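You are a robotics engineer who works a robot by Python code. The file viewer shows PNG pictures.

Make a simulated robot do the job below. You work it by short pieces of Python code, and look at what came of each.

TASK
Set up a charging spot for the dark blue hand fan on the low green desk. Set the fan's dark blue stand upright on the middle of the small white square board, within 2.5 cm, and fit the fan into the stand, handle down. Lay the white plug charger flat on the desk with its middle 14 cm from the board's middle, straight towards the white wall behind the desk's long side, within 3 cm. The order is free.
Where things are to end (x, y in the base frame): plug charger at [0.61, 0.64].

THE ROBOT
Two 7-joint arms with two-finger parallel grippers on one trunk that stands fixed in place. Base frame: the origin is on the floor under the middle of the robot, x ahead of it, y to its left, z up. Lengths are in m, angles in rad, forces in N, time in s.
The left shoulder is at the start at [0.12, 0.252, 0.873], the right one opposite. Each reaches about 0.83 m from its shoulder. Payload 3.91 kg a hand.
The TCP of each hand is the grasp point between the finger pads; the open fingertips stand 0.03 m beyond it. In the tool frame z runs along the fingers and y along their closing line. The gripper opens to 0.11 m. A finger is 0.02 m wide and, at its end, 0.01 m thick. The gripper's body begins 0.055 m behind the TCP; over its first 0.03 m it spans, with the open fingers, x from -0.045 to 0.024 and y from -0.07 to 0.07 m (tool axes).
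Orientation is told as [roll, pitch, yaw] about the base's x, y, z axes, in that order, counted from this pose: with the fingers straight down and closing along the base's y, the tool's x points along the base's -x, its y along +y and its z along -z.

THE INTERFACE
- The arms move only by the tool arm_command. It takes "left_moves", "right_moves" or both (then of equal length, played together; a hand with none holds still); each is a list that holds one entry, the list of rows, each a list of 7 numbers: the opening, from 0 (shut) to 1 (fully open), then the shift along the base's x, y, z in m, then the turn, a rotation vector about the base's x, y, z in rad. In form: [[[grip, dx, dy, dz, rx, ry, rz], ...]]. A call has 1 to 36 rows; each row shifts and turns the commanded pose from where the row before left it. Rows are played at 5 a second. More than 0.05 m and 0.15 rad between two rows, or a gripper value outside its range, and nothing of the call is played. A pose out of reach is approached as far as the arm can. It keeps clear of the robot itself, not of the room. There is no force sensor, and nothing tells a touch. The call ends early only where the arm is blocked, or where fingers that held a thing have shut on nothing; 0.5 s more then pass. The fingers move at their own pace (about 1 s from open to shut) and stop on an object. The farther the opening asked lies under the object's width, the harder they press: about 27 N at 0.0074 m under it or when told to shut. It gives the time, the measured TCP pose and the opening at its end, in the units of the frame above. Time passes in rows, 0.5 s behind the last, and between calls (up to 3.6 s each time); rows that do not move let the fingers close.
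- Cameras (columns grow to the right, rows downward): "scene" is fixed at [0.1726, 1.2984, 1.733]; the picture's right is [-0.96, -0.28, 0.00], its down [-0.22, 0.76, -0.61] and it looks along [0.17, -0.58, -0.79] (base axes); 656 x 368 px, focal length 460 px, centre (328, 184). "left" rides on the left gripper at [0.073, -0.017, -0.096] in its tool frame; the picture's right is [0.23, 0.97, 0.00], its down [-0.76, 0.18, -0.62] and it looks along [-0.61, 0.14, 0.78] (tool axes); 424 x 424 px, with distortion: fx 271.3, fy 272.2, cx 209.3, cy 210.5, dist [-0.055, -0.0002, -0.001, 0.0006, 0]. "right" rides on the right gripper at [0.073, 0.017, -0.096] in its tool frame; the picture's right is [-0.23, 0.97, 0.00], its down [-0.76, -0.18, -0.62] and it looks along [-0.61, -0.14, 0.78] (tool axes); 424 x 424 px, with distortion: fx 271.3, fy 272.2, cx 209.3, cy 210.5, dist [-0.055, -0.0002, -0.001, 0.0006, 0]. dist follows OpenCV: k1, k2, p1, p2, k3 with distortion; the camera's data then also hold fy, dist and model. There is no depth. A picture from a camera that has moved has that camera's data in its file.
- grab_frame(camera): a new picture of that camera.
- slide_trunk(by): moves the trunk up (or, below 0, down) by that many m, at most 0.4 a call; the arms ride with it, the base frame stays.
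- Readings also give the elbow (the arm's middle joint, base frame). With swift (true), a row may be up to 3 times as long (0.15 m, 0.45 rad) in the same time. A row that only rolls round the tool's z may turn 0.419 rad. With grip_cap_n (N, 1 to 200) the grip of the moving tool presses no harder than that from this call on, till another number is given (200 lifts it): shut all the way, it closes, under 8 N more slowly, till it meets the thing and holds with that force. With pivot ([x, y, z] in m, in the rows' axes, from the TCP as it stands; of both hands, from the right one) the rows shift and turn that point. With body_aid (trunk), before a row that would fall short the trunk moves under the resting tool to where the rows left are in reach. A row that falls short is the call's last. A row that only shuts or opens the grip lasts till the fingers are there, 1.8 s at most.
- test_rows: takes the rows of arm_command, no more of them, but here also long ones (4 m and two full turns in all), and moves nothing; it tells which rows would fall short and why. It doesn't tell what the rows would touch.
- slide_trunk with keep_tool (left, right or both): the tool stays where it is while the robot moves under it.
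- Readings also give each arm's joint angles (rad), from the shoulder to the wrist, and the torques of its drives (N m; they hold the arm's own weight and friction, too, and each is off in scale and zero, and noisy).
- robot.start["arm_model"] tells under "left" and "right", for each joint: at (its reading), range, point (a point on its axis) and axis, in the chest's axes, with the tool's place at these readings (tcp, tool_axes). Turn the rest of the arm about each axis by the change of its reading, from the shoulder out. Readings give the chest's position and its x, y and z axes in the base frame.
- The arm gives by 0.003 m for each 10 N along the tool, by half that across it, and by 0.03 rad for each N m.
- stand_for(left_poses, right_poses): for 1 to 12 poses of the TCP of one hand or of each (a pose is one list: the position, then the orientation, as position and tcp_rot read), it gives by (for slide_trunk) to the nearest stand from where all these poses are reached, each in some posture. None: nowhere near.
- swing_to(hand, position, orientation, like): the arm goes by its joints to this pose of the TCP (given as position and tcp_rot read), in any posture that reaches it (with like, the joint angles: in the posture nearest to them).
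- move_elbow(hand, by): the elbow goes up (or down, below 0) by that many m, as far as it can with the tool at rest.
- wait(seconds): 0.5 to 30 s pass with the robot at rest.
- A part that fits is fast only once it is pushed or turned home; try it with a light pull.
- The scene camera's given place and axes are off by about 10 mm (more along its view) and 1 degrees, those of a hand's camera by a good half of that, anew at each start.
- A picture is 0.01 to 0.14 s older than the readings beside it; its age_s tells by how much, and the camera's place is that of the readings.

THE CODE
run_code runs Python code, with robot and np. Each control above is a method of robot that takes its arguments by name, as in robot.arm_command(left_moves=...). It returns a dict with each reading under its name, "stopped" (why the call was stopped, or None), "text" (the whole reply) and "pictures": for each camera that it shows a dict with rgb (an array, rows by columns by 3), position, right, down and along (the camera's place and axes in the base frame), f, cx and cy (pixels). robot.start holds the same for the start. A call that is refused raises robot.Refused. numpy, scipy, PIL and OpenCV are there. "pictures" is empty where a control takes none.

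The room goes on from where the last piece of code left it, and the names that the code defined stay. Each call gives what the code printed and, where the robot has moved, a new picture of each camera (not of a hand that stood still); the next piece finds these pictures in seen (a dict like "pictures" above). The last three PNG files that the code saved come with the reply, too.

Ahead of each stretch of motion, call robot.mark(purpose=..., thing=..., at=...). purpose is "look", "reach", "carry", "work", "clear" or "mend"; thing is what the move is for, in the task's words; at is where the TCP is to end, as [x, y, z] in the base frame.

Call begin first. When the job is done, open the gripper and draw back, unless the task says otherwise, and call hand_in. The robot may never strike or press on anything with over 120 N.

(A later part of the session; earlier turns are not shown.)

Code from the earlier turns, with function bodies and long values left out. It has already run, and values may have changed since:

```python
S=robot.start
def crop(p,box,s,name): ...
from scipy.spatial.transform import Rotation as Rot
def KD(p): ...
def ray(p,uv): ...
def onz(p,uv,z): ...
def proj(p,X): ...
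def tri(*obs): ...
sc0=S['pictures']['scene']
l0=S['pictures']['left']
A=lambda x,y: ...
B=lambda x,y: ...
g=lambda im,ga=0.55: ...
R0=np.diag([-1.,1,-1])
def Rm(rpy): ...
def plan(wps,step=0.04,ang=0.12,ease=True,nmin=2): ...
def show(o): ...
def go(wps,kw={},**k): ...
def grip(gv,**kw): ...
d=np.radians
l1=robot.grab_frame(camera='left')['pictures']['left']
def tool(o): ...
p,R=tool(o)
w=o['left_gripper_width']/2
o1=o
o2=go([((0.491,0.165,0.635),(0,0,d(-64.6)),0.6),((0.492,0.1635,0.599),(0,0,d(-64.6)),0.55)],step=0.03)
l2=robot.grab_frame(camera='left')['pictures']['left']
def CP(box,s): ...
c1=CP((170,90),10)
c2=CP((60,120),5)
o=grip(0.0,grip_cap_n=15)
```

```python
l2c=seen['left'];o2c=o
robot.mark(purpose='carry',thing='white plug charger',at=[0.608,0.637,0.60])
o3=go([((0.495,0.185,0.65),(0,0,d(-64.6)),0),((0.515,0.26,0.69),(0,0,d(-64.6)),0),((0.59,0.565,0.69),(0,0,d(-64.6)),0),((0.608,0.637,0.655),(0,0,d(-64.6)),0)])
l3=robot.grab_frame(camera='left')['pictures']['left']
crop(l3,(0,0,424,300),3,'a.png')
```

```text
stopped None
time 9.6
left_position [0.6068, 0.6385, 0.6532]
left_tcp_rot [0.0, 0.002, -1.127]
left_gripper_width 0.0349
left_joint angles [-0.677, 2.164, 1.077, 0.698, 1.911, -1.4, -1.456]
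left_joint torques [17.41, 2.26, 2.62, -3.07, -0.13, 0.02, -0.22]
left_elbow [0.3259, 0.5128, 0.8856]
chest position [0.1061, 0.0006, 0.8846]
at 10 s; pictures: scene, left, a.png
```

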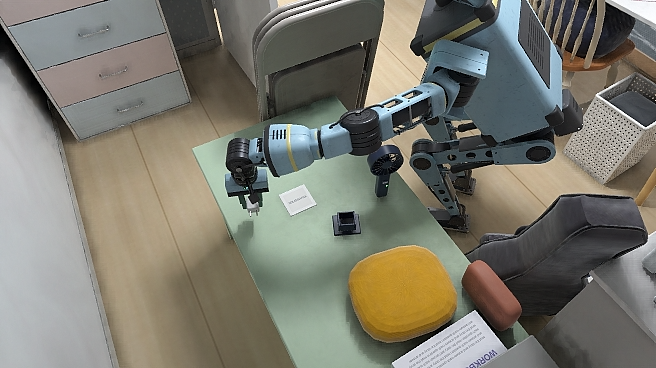

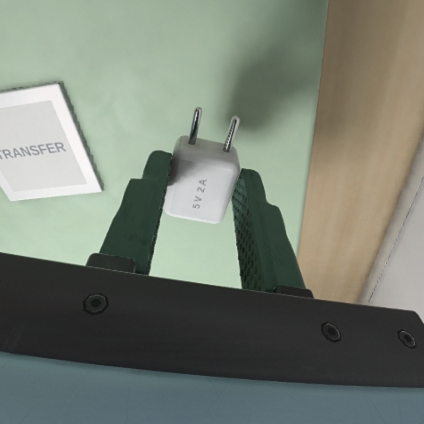

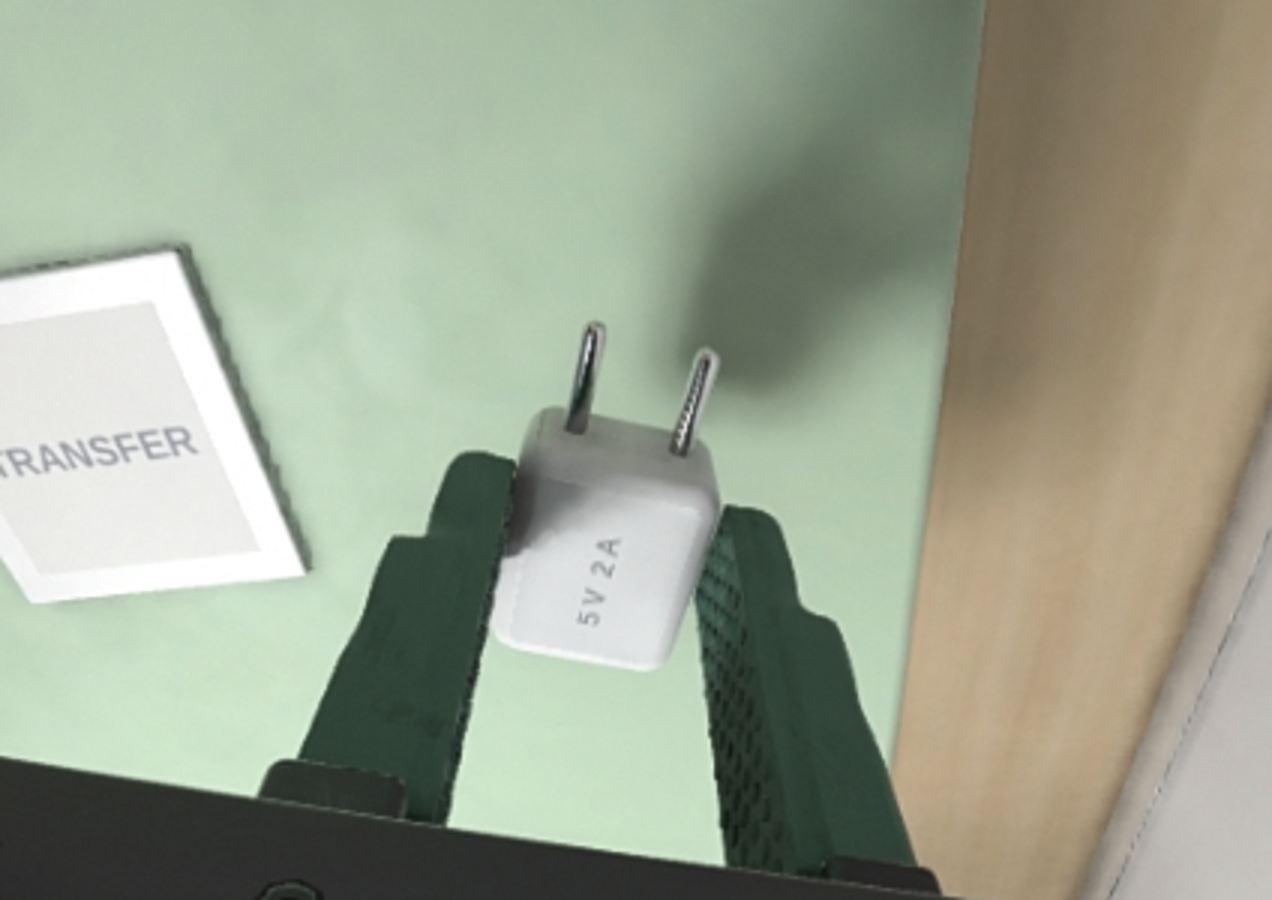

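```python
b1=tri((l3,B(32,602)),(l0,B(720,589)));b3=tri((l3,B(306,573)),(l0,B(795,702)));print(b1,b3)
zb=(b1[0][2]+b3[0][2])/2
b4=onz(l3,B(175,250),zb);b2=onz(l0,B(891,506),zb);print(b2,b4,(b1[0]+b3[0]+b2+b4)/4)
e=[onz(l3,B(*a),zb-.003) for a in [(985,5),(895,760)]];print(e,np.degrees(np.arctan2(*(e[0]-e[1])[[1,0]])))
print(onz(l3,B(605,560),0.64))
```

```text
(array([0.5093, 0.4713, 0.5564]), [0.0019, 0.0019]) (array([0.5725, 0.5339, 0.556 ]), [0.0021, 0.0021])
[0.449  0.5333 0.5562] [0.5085 0.5991 0.5562] [0.5098 0.5344 0.5562]
[array([0.6161, 0.7421, 0.5532]), array([0.7693, 0.5889, 0.5532])] 134.99142478781553
[0.604  0.6382 0.64  ]
at 10 s; pictures: none, as the robot has not moved
```

```python
robot.mark(purpose='carry',thing='white plug charger',at=[0.61,0.635,0.60])
o=go([((0.6105,0.6345,0.6005),(0,0,d(-64.6)),0)],step=0.018)
l4=robot.grab_frame(camera='left')['pictures']['left'];o4=o
if o['left_position'][2]<0.6012:
    robot.mark(purpose='clear',thing='white plug charger',at=[0.60,0.635,0.68])
    o=grip(0.6)
```

```text
stopped None
time 11.0
left_position [0.6115, 0.6354, 0.6003]
left_tcp_rot [0.0, 0.0, -1.126]
left_gripper_width 0.0349
left_joint angles [-0.812, 2.21, 1.091, 0.623, 1.967, -1.309, -1.489]
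left_joint torques [18.12, -0.21, 2.67, -3.14, -0.12, 0.01, -0.21]
left_elbow [0.3401, 0.5018, 0.8606]
chest position [0.1062, 0.0005, 0.8845]
stopped None
time 11.8
left_position [0.6095, 0.636, 0.5995]
left_tcp_rot [0.0, 0.0, -1.126]
left_gripper_width 0.0657
left_joint angles [-0.81, 2.208, 1.091, 0.627, 1.965, -1.309, -1.489]
left_joint torques [16.92, 0.51, 2.24, -3.18, -0.02, -0.03, -0.28]
left_elbow [0.3403, 0.5032, 0.8584]
chest position [0.1061, 0.0005, 0.8846]
at 12 s; pictures: scene, left
```

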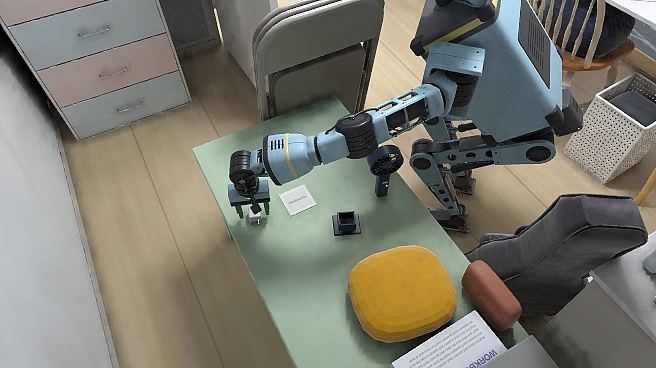

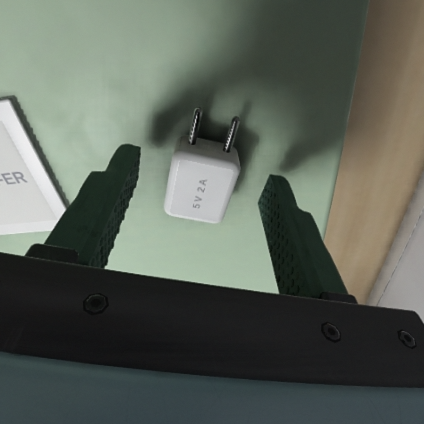

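```python
l4b=robot.grab_frame(camera='left')['pictures']['left'];o4b=o
cc=CP((250,0),6)
for z in (.585,.59,.595):
    C=np.array([onz(l0,cc(*a),z) for a in [(690,535),(962,498),(893,775),(645,803)]]);print(C,C.mean(0),[round(np.linalg.norm(C[i]-C[i-1]),4) for i in range(4)],[round(np.degrees(np.arctan2(*(C[i]-C[i-1])[[1,0]])),1) for i in range(4)])
print(onz(l0,cc(590,737),.56),onz(l0,cc(515,808),.56))
# camera in tool
p,R=tool(o3);camT={k:(R.T@(l3[k]-(p if k=='position' else 0))) for k in ['position','right','down','along']};print(camT)
def vcam(p,rpy):
    R=Rm(rpy).as_matrix()@R0;c=dict(l3)
    for k in camT:c[k]=R@camT[k]+(np.array(p) if k=='position' else 0)
    return c
for P in [(0.338,0.585,.68),(0.335,0.60,.70),(0.33,0.61,.72)]:
    print(P,proj(vcam(P,(0,0,d(-69))),[(0.339,.58,.59),(.265,.436,.556),(.265,.436,.66),(.265,.436,.72)]).round())
```

```text
[[0.3297 0.5503 0.585 ]
 [0.3113 0.5946 0.585 ]
 [0.3587 0.6141 0.585 ]
 [0.376  0.5692 0.585 ]] [0.3439 0.582  0.585 ] [np.float64(0.0501), np.float64(0.0479), np.float64(0.0513), np.float64(0.0481)] [np.float64(-157.8), np.float64(112.5), np.float64(22.3), np.float64(-68.9)]
[[0.3291 0.5474 0.59  ]
 [0.311  0.5909 0.59  ]
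 [0.3577 0.61   0.59  ]
 [0.3747 0.5659 0.59  ]] [0.3431 0.5785 0.59  ] [np.float64(0.0492), np.float64(0.0471), np.float64(0.0504), np.float64(0.0473)] [np.float64(-157.8), np.float64(112.5), np.float64(22.3), np.float64(-68.9)]
[[0.3285 0.5444 0.595 ]
 [0.3108 0.5872 0.595 ]
 [0.3566 0.606  0.595 ]
 [0.3733 0.5626 0.595 ]] [0.3423 0.575  0.595 ] [np.float64(0.0484), np.float64(0.0463), np.float64(0.0496), np.float64(0.0465)] [np.float64(-157.8), np.float64(112.5), np.float64(22.3), np.float64(-68.9)]
[0.373  0.5667 0.56  ] [0.3906 0.5591 0.56  ]
{'position': array([ 0.0726, -0.0154, -0.0969]), 'right': array([ 0.2271,  0.9738, -0.0006]), 'down': array([-0.7616,  0.1771, -0.6235]), 'along': array([-0.607 ,  0.1421,  0.7819])}
(0.338, 0.585, 0.68) [[204. 134.]
 [ 66. 195.]
 [  8. 279.]
 [-46. 363.]]
(0.335, 0.6, 0.7) [[198. 141.]
 [ 72. 195.]
 [ 23. 270.]
 [-22. 341.]]
(0.33, 0.61, 0.72) [[197. 143.]
 [ 80. 193.]
 [ 38. 260.]
 [  0. 322.]]
at 12 s; pictures: none, as the robot has not moved
```

```python
robot.mark(purpose='reach',thing="fan's dark blue stand",at=[0.343,0.579,0.60])
o5=go([((0.607,0.635,0.645),(0,0,d(-64.6)),0.62),((0.575,0.63,0.685),(0,0,d(-65)),0.65),((0.40,0.60,0.70),(0,0,d(-67.7)),0.72),((0.340,0.586,0.68),(0,0,d(-67.7)),0.72)])
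l5=robot.grab_frame(camera='left')['pictures']['left']
crop(g(l5['rgb'],.7),(0,0,424,300),3,'a.png')
crop(g(l5['rgb'],.6),(120,60,290,220),7,'b.png')
```

```text
stopped None
time 14.4
left_position [0.3406, 0.5864, 0.6817]
left_tcp_rot [0.001, 0.0, -1.181]
left_gripper_width 0.0789
left_joint angles [-0.295, 1.175, 1.213, 1.984, 1.443, -1.773, -1.141]
left_joint torques [2.78, 9.08, 5.71, 0.39, 0.02, -0.15, -0.31]
left_elbow [0.0375, 0.5712, 0.8123]
chest position [0.1044, -0.0007, 0.8873]
at 14 s; pictures: scene, left, a.png, b.png
```

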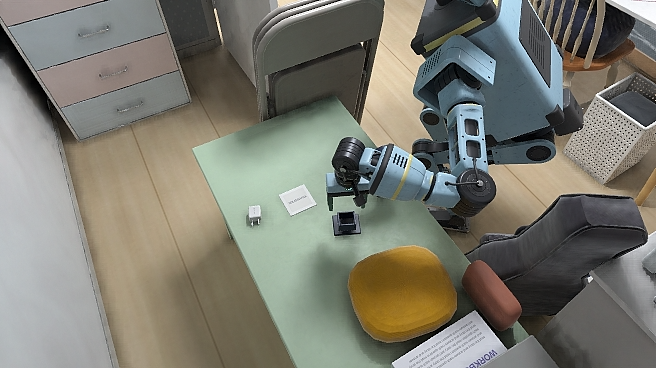

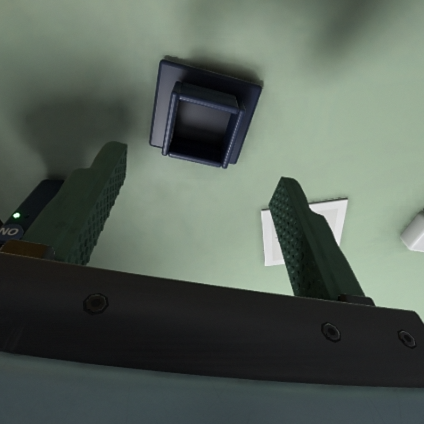

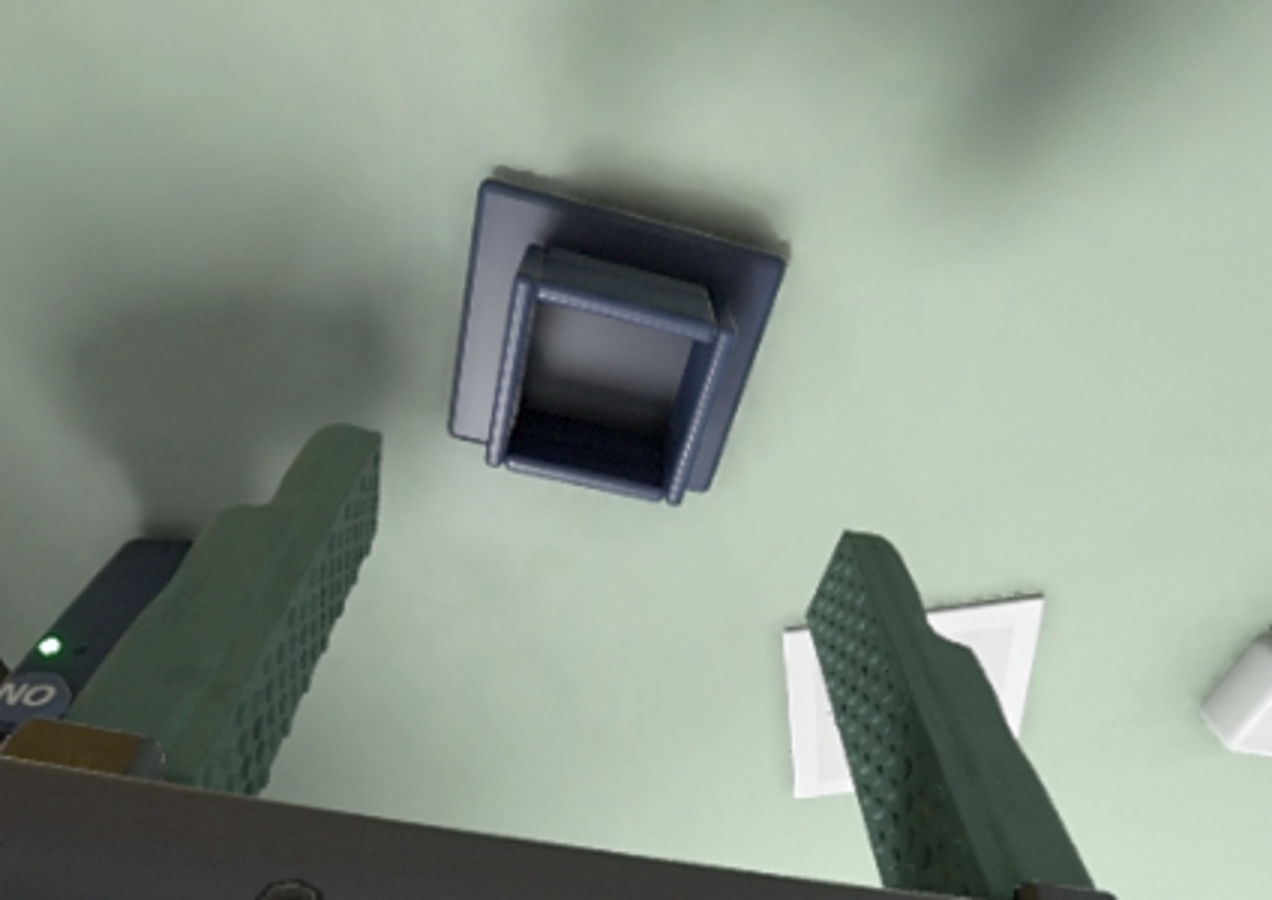

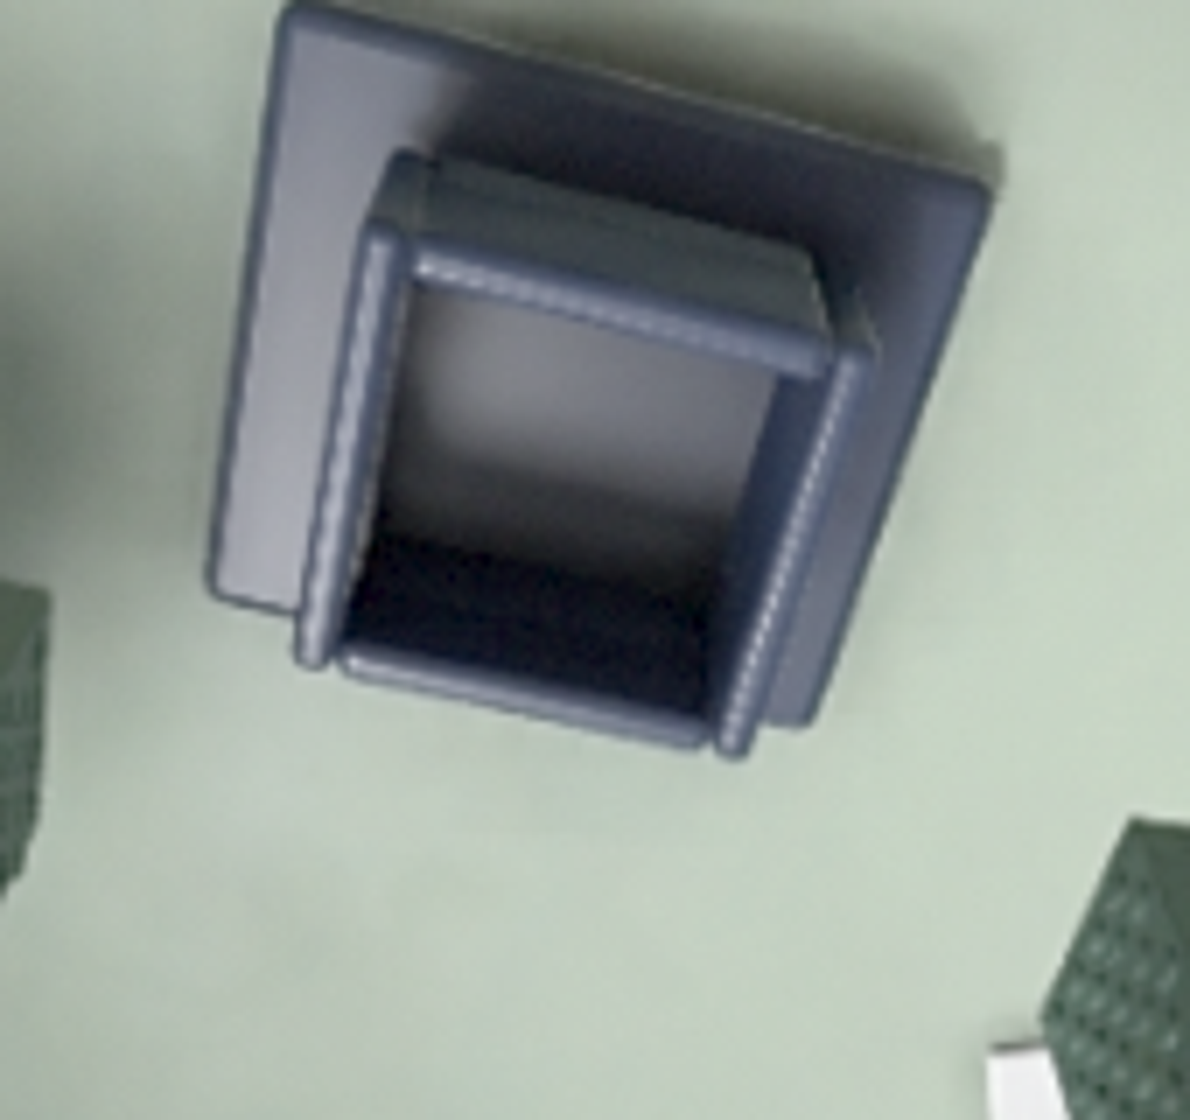

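```python
c5=CP((120,60),7)
for a,b in [((297,665),(690,540)),((366,222),(962,498)),((878,348),(893,775)),((745,762),(645,803)),((812,730),(513,808))]:
    print(tri((l5,c5(*a)),(l0,cc(*b))))
print(tri((l5,B(795,798)),(l0,B(720,589)),(l3,B(32,602))),tri((l5,B(783,632)),(l0,B(891,506))),tri((l5,B(1044,597)),(l3,B(175,250))))
print('fan base',onz(l5,B(130,540),.555),onz(l5,B(190,540),.555))
crop(l0,(230,160,320,245),12,'a.png');crop(l5,(250,185,360,275),10,'b.png');crop(l3,(0,70,120,210),8,'c.png')
```

```text
(array([0.3263, 0.5489, 0.5876]), [0.0038, 0.0038])
(array([0.308 , 0.5931, 0.5868]), [0.0031, 0.0031])
(array([0.3555, 0.6122, 0.5863]), [0.0029, 0.0029])
(array([0.3729, 0.5673, 0.5867]), [0.0026, 0.0026])
(array([0.3902, 0.562 , 0.553 ]), [0.0025, 0.0025])
(array([0.5088, 0.4711, 0.5549]), [0.002, 0.0029, 0.0012]) (array([0.4475, 0.534 , 0.5523]), [0.003, 0.003]) (array([0.5075, 0.5978, 0.5527]), [0.0004, 0.0004])
fan base [0.2439 0.4417 0.555 ] [0.2605 0.4532 0.555 ]
at 14 s; pictures: a.png, b.png, c.png
```

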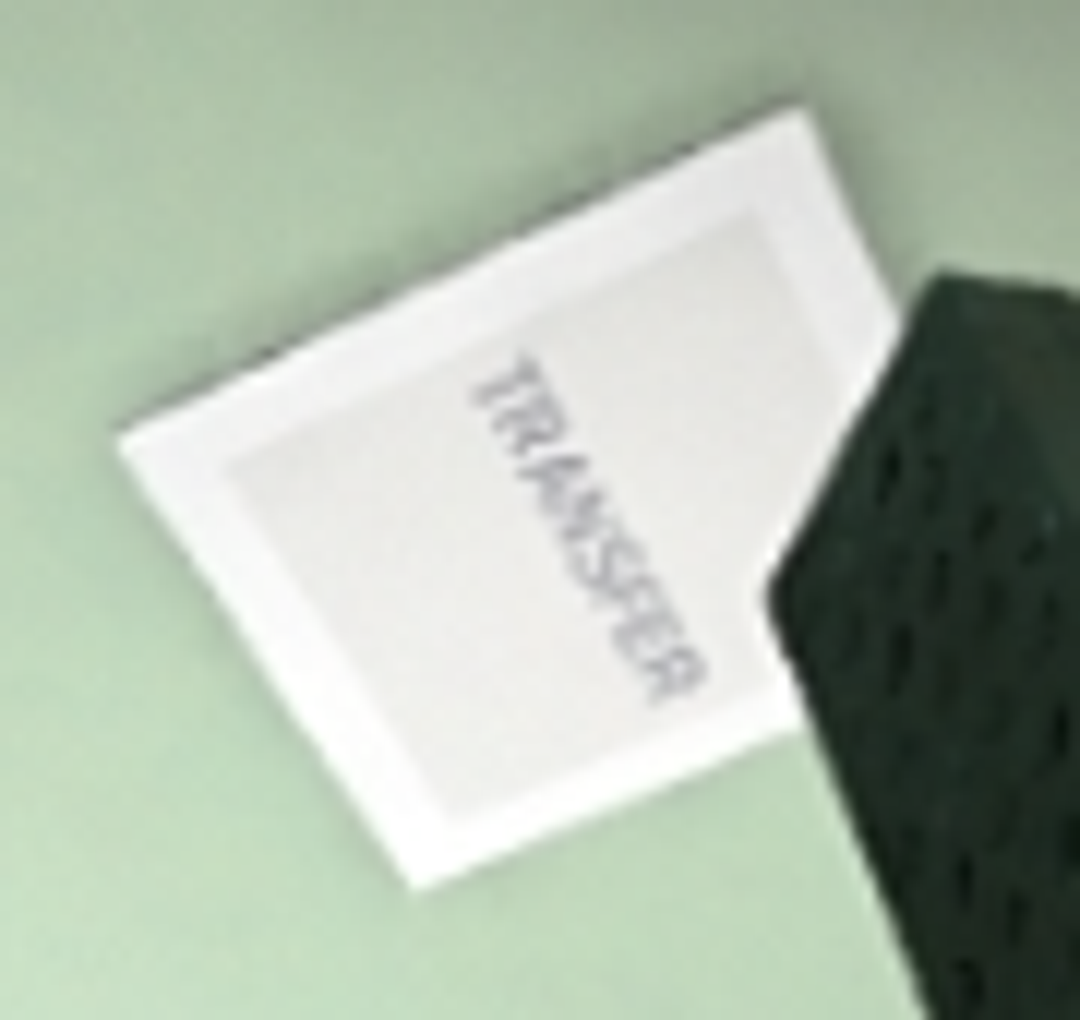

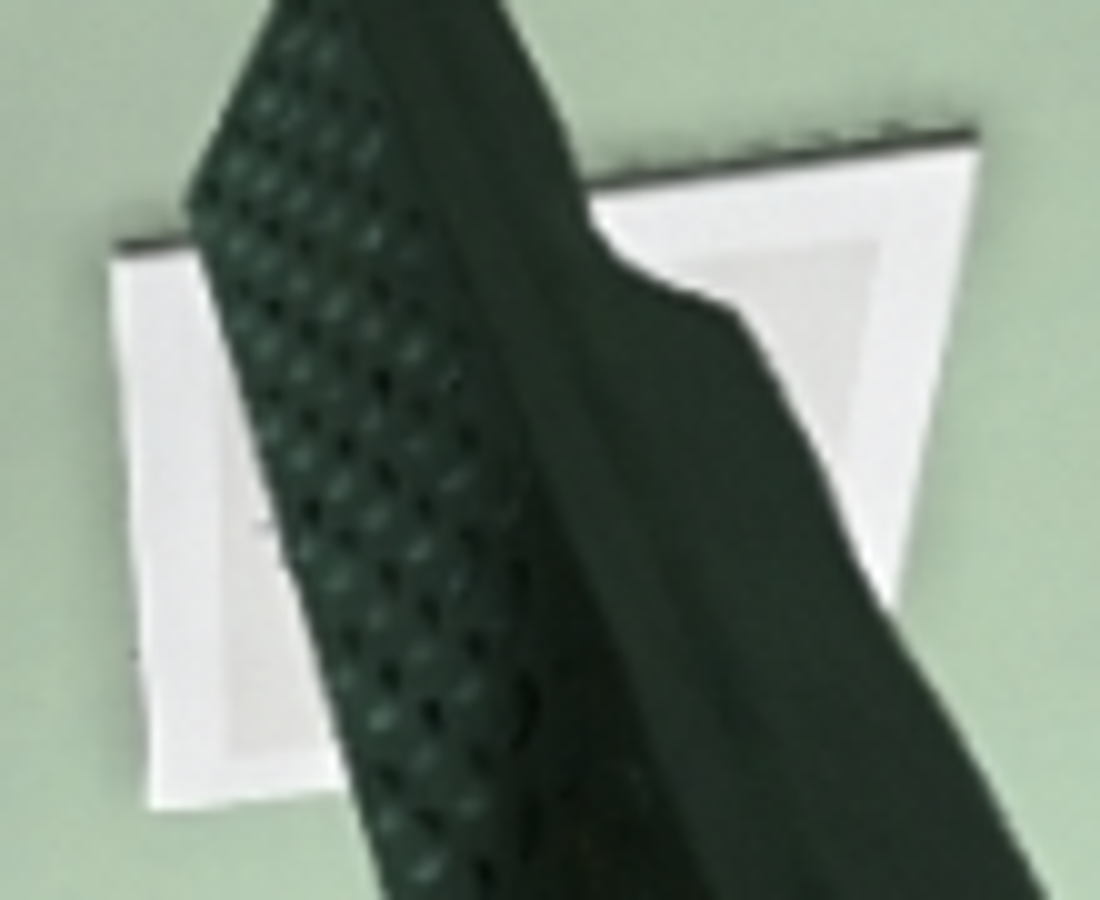

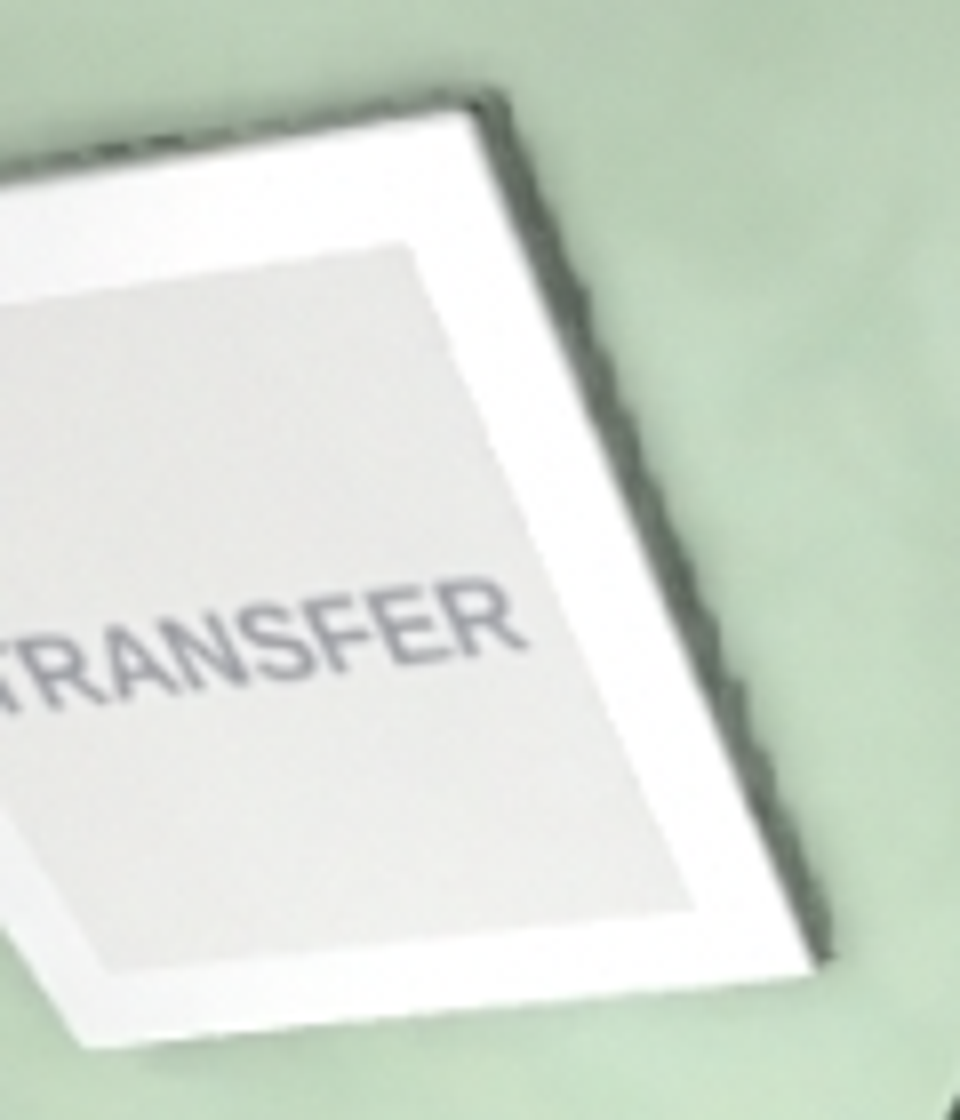

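```python
from scipy.optimize import least_squares
ca=CP((230,160),12);cb=CP((250,185),10);c3=CP((0,70),8);cl=CP((0,110),14)
pics={'s':sc0,'l0':l0,'l1':l1,'l2':l2,'l3':l3,'l5':l5}
obs={'b1':{'s':A(262,565),'l0':ca(112,438),'l5':cb(150,810),'l3':c3(86,1050)},
'b2':{'s':A(342,688),'l0':ca(802,103),'l5':cb(110,260)},
'b3':{'s':A(113,629),'l0':ca(416,893),'l3':c3(818,973)},
'b4':{'s':A(187,757),'l5':cb(980,146),'l3':c3(464,110)},
'i1':{'l0':ca(222,462),'l5':cb(228,760),'l3':c3(110,975)},
'i3':{'l0':ca(452,820),'l3':c3(696,909)},
'i4':{'l5':cb(880,238),'l3':c3(408,241)},
's1':{'l5':c5(313,655),'l0':cc(700,541),'s':A(563,731)},
's2':{'l5':c5(384,238),'l0':cc(950,510),'s':A(571,804)},
's3':{'l5':c5(855,358),'l0':cc(885,767),'s':A(474,809)},
's4':{'l5':c5(733,748),'l0':cc(653,795),'s':A(467,736)},
'p1':{'l0':cl(415,335),'l1':c1(418,108),'l2':B(596,327)},
'p2':{'l0':cl(535,530),'l1':c1(660,160),'l2':B(708,354)},
'A':{'l0':cl(108,565),'l1':c1(457,582),'l2':c2(712,302)},
'5':{'l1':c1(416,760),'l2':c2(680,426)},
'dc':{'s':B(1008,288),'l1':B(535,716)},
}
fing=[(0.1102,[B(288,512),B(286,413),B(883,628),B(923,548)]),(0.0779,[c2(333,290),c2(340,125),c2(1040,428),c2(1106,284)]),(0.0623,[c2(402,290),c2(421,140),c2(975,408),c2(1034,270)])]
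def corr(p,x):
    M=np.stack([p['right'],p['down'],p['along']],1);M2=M@Rot.from_rotvec(x[3:6]).as_matrix()
    q=dict(p);q['position']=p['position']+M@x[:3];q['right'],q['down'],q['along']=M2.T;return q
cts=[]
for oo,ll in [(o1,l1),(o2,l2),(o3,l3),(o4,l4),(o4b,l4b),(o5,l5),(S,l0)]:
    p,R=tool(oo);print(R.T@(ll['position']-p))
gf=robot.grab_frame(camera='left');print(gf['text'])
tc=dict(l3);tc.update(position=np.array([.0732,-.0168,-.0958]),right=np.array([.2271,.9739,0]),down=np.array([-.7613,.1774,-.6237]),along=np.array([-.6074,.1416,.7817]))
def BA(flat=(('b1','b2','b3','b4','i1','i3','i4'),('s1','s2','s3','s4'))):
    names=list(obs);hk=[k for k in pics if k!='s']
    X0=np.array([tri(*[(pics[k],uv) for k,uv in obs[n].items()])[0] for n in names])
    def unpack(x):
        h=x[:6];s=x[6:12];f=x[12:15];e=x[15:15+6*len(hk)].reshape(-1,6);X=x[15+6*len(hk):].reshape(-1,3)
        C={k:corr(pics[k],h+e[i]) for i,k in enumerate(hk)};C['s']=corr(sc0,s);return h,s,f,e,dict(zip(names,X)),C
    def res(x):
        h,s,f,e,X,C=unpack(x);r=[h[:3]/.004,h[3:]/.008,s[:3]/.01,s[3:]/.015,f/np.array([.001,.001,.0015]),(e/np.array([.0004]*3+[.001]*3)).ravel()]
        for n in names:
            for k,uv in obs[n].items(): r.append((proj(C[k],X[n])[0]-uv)/(.5 if n!='dc' else 1.5))
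        for grp in flat:
            z=np.array([X[n][2] for n in grp]);r.append((z-z.mean())/.0002)
        for w,uv in fing:
            r.append(((proj(corr(tc,h),[[sx*(.01+f[0]),sy*(w/2+f[1]),.03+f[2]] for sy in(-1,1) for sx in(-1,1)])-np.array(uv))/1.2).ravel())
        return np.concatenate(r)
    so=least_squares(res,np.r_[np.zeros(15+6*len(hk)),X0.ravel()],x_scale=.001,loss='soft_l1')
    h,s,f,e,X,C=unpack(so.x);sd=np.sqrt(np.diag(np.linalg.inv(so.jac.T@so.jac)))
    print('cost',so.cost,len(so.fun),'h',h,sd[:6],'s',s,'f',f)
    for n in names:print(n,X[n],{k:(proj(C[k],X[n])[0]-uv).round(1).tolist() for k,uv in obs[n].items()})
    return h,s,X,C
H,SC,X,C=BA()
```

```text
[ 0.0735 -0.0163 -0.0949]
[ 0.0728 -0.017  -0.0964]
[ 0.0726 -0.0154 -0.0969]
[ 0.0732 -0.0183 -0.0963]
[ 0.0722 -0.0165 -0.0962]
[ 0.0738 -0.0174 -0.0946]
[ 0.0727 -0.0163 -0.0954]
taken
cost 16.235513025870834 170 h [ 0.0022 -0.0005  0.0012  0.0073  0.0061  0.0018] [0.0005 0.001  0.0019 0.0037 0.0027 0.0023] s [-0.0018  0.0062 -0.0039 -0.0072 -0.0081 -0.0012] f [-0.0006  0.0011 -0.0001]
b1 [0.5101 0.475  0.5524] {'s': [0.3, 0.1], 'l0': [0.2, 0.6], 'l5': [0.1, 0.7], 'l3': [-0.2, -0.0]}
b2 [0.446  0.5381 0.5525] {'s': [0.1, -0.2], 'l0': [0.1, -0.2], 'l5': [0.1, 0.1]}
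b3 [0.5733 0.538  0.5525] {'s': [-0.1, 0.2], 'l0': [-0.0, 0.2], 'l3': [-0.1, 0.0]}
b4 [0.5099 0.6012 0.5525] {'s': [-0.2, -0.3], 'l5': [0.1, 0.1], 'l3': [-0.1, -0.1]}
i1 [0.51   0.4884 0.5526] {'l0': [-0.3, 0.2], 'l5': [-0.3, -0.2], 'l3': [0.2, -0.3]}
i3 [0.5593 0.5377 0.5525] {'l0': [-0.2, 0.1], 'l3': [0.0, -0.1]}
i4 [0.5101 0.5875 0.5526] {'l5': [-0.3, -0.3], 'l3': [0.2, 0.0]}
s1 [0.326  0.5545 0.5871] {'l5': [0.2, 0.0], 'l0': [0.0, -0.4], 's': [-0.3, -0.3]}
s2 [0.3098 0.5958 0.587 ] {'l5': [0.1, 0.2], 'l0': [0.3, -0.1], 's': [0.1, 0.2]}
s3 [0.3535 0.613  0.5871] {'l5': [0.1, 0.1], 'l0': [-0.0, -0.1], 's': [0.3, 0.5]}
s4 [0.37   0.5716 0.5871] {'l5': [-0.0, -0.0], 'l0': [-0.0, -0.0], 's': [-0.1, 0.0]}
p1 [0.4701 0.19   0.5627] {'l0': [0.2, 0.2], 'l1': [0.1, 0.1], 'l2': [-0.2, -0.1]}
p2 [0.4874 0.1979 0.5625] {'l0': [-0.0, -0.0], 'l1': [-0.1, -0.0], 'l2': [0.1, 0.0]}
A [0.4923 0.1646 0.5737] {'l0': [0.0, -0.2], 'l1': [-0.3, -0.3], 'l2': [0.2, 0.2]}
5 [0.4994 0.1494 0.5733] {'l1': [-0.3, -0.1], 'l2': [0.2, 0.0]}
dc [0.5271 0.0511 0.5608] {'s': [-0.4, -0.9], 'l1': [-0.1, -0.2]}
at 14 s; pictures: none, as the robot has not moved
```

```python
cs=C['s']
print('fan base scene',[onz(cs,A(*a),.55) for a in [(703,641),(762,635),(690,610)]],'l5',onz(C['l5'],B(130,540),.55),'l0',onz(C['l0'],B(803,32),.55))
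robot.mark(purpose='reach',thing="fan's dark blue stand",at=[0.34,0.584,0.595])
o=robot.move_elbow(hand='left',by=0.14);show(o)
if not o['stopped']:
    o6=go([((0.3398,0.5837,0.595),(0,0,d(-68.7)),0.70)],step=0.03)
    l6=robot.grab_frame(camera='left')['pictures']['left']
    crop(g(l6['rgb'],.7),(60,60,360,300),5,'a.png')
```

```text
fan base scene [array([0.2736, 0.4552, 0.55  ]), array([0.2448, 0.4426, 0.55  ]), array([0.2848, 0.4374, 0.55  ])] l5 [0.2466 0.4425 0.55  ] l0 [0.2865 0.4366 0.55  ]
stopped None
time 16.3
left_position [0.3411, 0.5863, 0.6818]
left_tcp_rot [-0.001, -0.001, -1.184]
left_gripper_width 0.0789
left_joint angles [-1.079, 1.208, 1.738, 1.983, 1.627, -1.473, -1.129]
left_joint torques [3.59, -4.57, 5.9, -0.8, -0.12, -0.02, -0.29]
left_elbow [0.0326, 0.5747, 0.8987]
chest position [0.1052, 0.0006, 0.8867]
time: 17.7
left_position: [0.3395, 0.5837, 0.621]
left_tcp_rot: [-0.002, 0.0, -1.191]
left_gripper_width: 0.0789
left_joint angles: [-0.908, 1.236, 1.436, 1.97, 1.513, -1.365, -1.122]
left_joint torques: [2.83, -0.8, 6.31, -0.66, 0.05, -0.13, -0.33]
left_elbow: [0.0384, 0.5782, 0.8741]
right_position: [0.385, -0.32, 0.8347]
right_tcp_rot: [0.001, 0.0, 0.0]
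right_gripper_width: 0.11
right_joint angles: [0.672, 2.119, 0.414, 2.313, -0.958, 1.422, -2.309]
right_joint torques: [7.12, 9.47, 7.04, -4.66, 0.09, 0.0, 0.02]
right_elbow: [0.1647, -0.5281, 1.053]
left joints allow a turn about the tool's z of: [1.745, -4.014]
trunk travel left (down, up): [-0.137, 0.377]
chest position: [0.1056, -0.0006, 0.8855]
chest axes: [[0.7348, 0.0, -0.6783], [0.0, 1.0, 0.0001], [0.6783, 0.0, 0.7348]]
stopped in row 5 (left hand): the arm was blocked; the commanded pose is now the measured one
stopped stopped in row 5 (left hand): the arm was blocked; the commanded pose is now the measured one
time 17.7
left_position [0.3395, 0.5837, 0.621]
left_tcp_rot [-0.002, 0.0, -1.191]
left_gripper_width 0.0789
left_joint angles [-0.908, 1.236, 1.436, 1.97, 1.513, -1.365, -1.122]
left_joint torques [2.83, -0.8, 6.31, -0.66, 0.05, -0.13, -0.33]
left_elbow [0.0384, 0.5782, 0.8741]
chest position [0.1056, -0.0006, 0.8855]
at 18 s; pictures: scene, left, a.png
```

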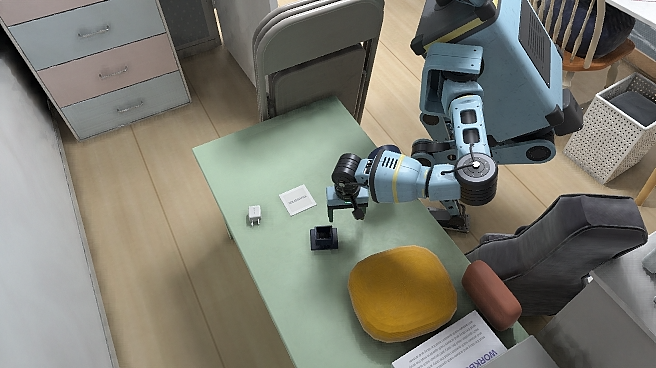

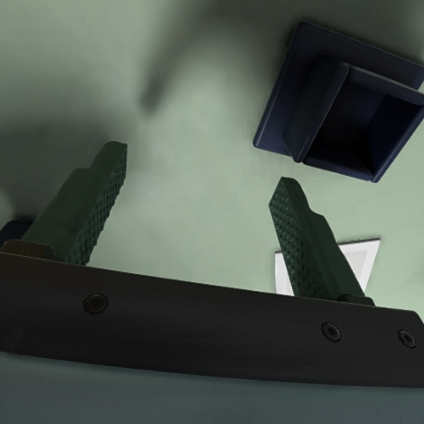

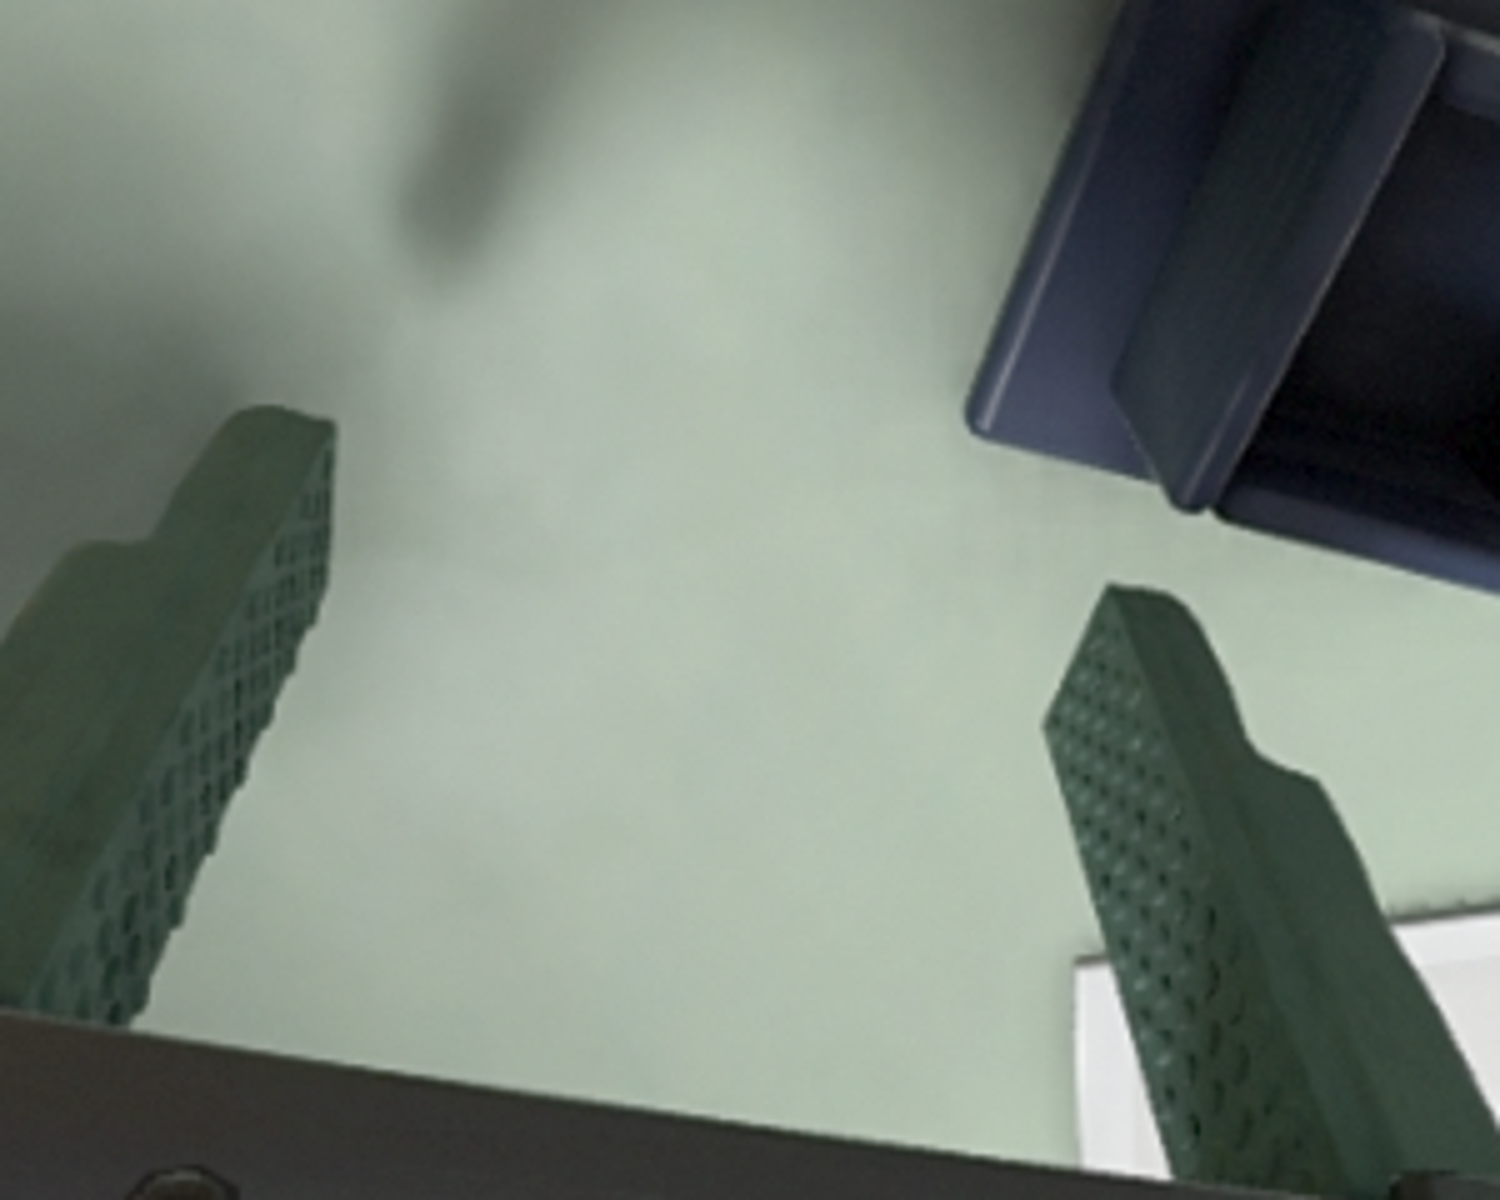

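```python
print(o['text']);print(o6['pictures'].keys())
s6=robot.grab_frame(camera='scene')['pictures']['scene']
crop(g(s6['rgb'],.75),(270,10,530,290),4,'a.png')
crop(g(l6['rgb'],.55),(240,10,424,194),6,'b.png')
if 'left' in o6['pictures']: crop(o6['pictures']['left'],(0,0,424,300),2,'c.png')
```

```text
time: 16.3
left_position: [0.3411, 0.5863, 0.6818]
left_tcp_rot: [-0.001, -0.001, -1.184]
left_gripper_width: 0.0789
left_joint angles: [-1.079, 1.208, 1.738, 1.983, 1.627, -1.473, -1.129]
left_joint torques: [3.59, -4.57, 5.9, -0.8, -0.12, -0.02, -0.29]
left_elbow: [0.0326, 0.5747, 0.8987]
left hand out of reach, approached as far as the arm can: row 1
right_position: [0.3848, -0.3194, 0.8353]
right_tcp_rot: [0.001, 0.0, 0.0]
right_gripper_width: 0.11
right_joint angles: [0.672, 2.119, 0.415, 2.311, -0.956, 1.424, -2.311]
right_joint torques: [6.59, 9.46, 6.9, -4.41, 0.01, -0.02, -0.02]
right_elbow: [0.1613, -0.5311, 1.0549]
trunk travel left (down, up): [-0.139, 0.376]
chest position: [0.1052, 0.0006, 0.8867]
chest axes: [[0.7352, 0.0, -0.6779], [0.0, 1.0, -0.0001], [0.6779, 0.0, 0.7352]]
dict_keys([])
at 18 s; pictures: a.png, b.png
```

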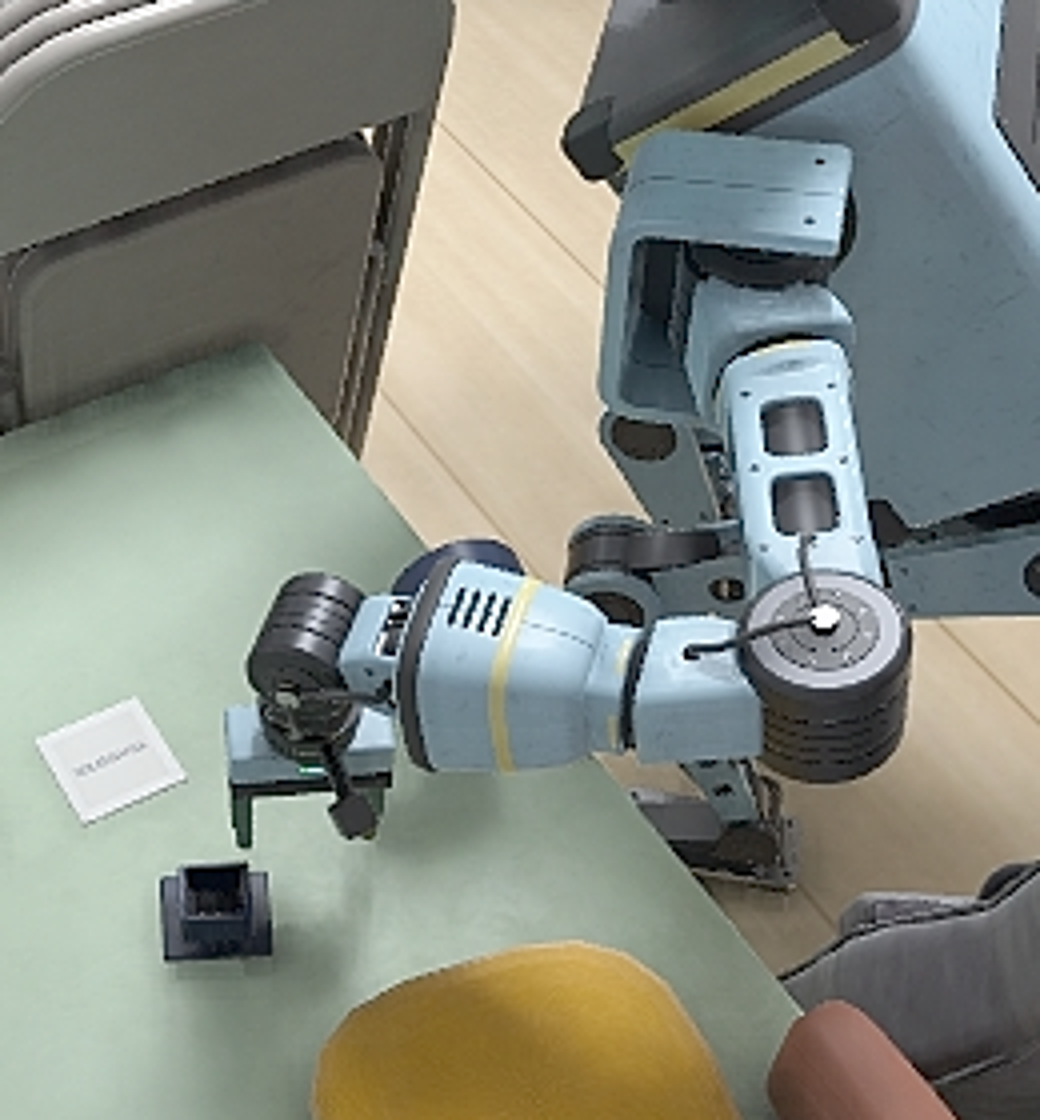

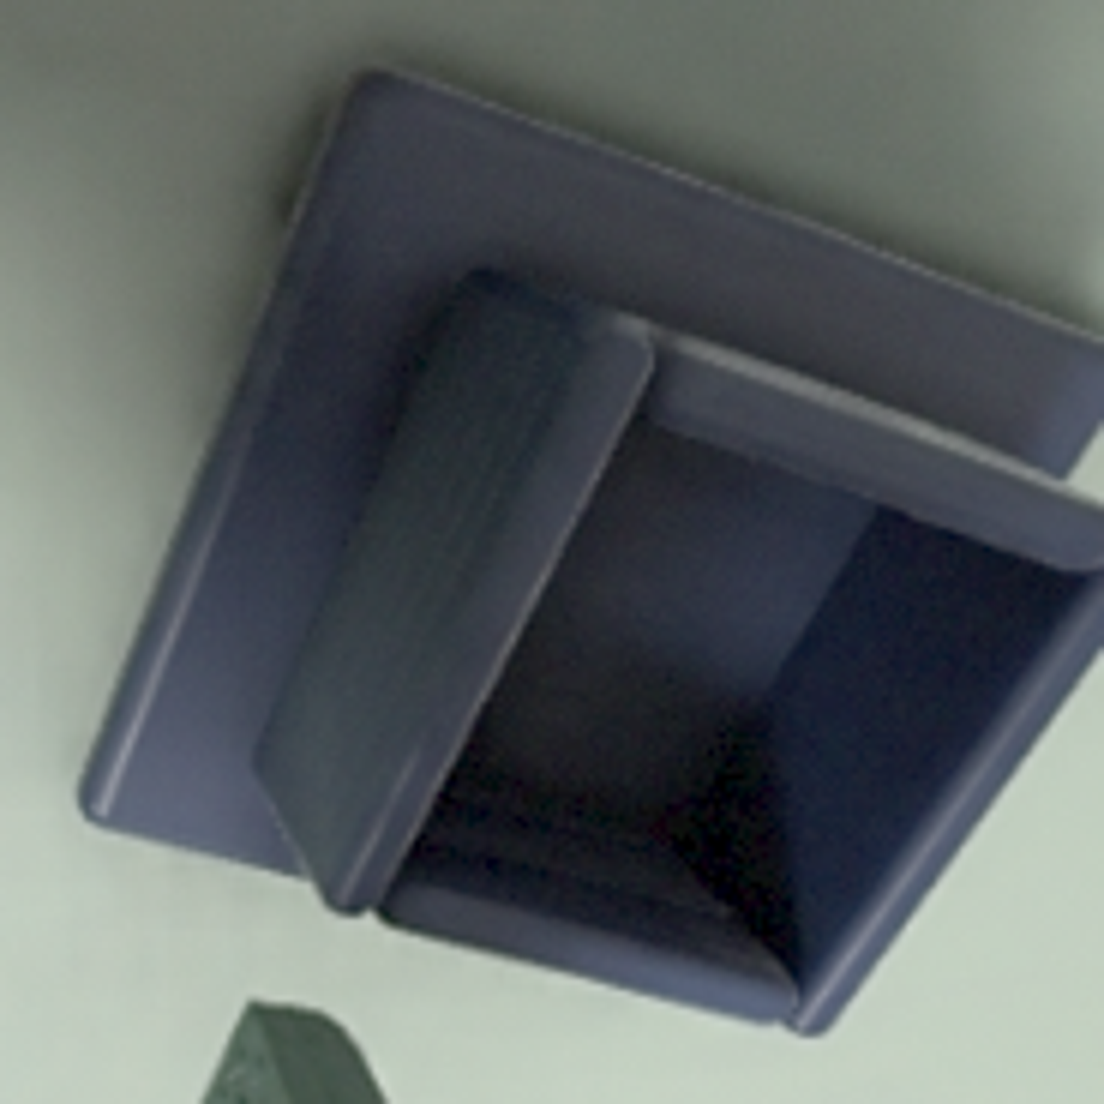

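```python
c6=CP((240,10),6);L6=corr(l6,H);S6=corr(s6,SC)
s7=robot.grab_frame(camera='scene')['pictures']['scene'];l7=robot.grab_frame(camera='left')['pictures']['left']
print(np.abs(l7['rgb'].astype(float)-l6['rgb']).mean())
for nme,a,z in [('s1',(350,900),.587),('s4',(812,1025),.587),('s2',(625,345),.587),('base',(78,820),.555),('base',(365,62),.555)]:
    print(nme,onz(L6,c6(*a),z))
print('old base',[onz(C['l5'],B(*a),.555) for a in [(446,437),(482,176),(788,259),(708,493)]])
print('board',onz(L6,CP((60,60),5)(1076,968),.5525),onz(L6,(380.5,240),.5525))
a=np.hstack([g(sc0['rgb'],.6)[135:265,295:415],g(s7['rgb'],.6)[135:265,295:415]]);crop(a,(0,0,240,130),8,'a.png')
crop(g(l7['rgb'],.7),(0,0,424,300),3,'b.png')
print(proj(L6,[[.2466,.4425,.55]])*3)
```

```text
2.1652593597958942
s1 [0.3766 0.6196 0.587 ]
s4 [0.4219 0.636  0.587 ]
s2 [0.3605 0.6627 0.587 ]
base [0.3653 0.6027 0.555 ]
base [0.3409 0.668  0.555 ]
old base [array([0.3153, 0.5368, 0.555 ]), array([0.2902, 0.6022, 0.555 ]), array([0.3635, 0.6308, 0.555 ]), array([0.3889, 0.5664, 0.555 ])]
board [0.4474 0.5374 0.5525] [0.5121 0.6006 0.5525]
[[ 29.1697 654.9999]]
at 18 s; pictures: a.png, b.png
```

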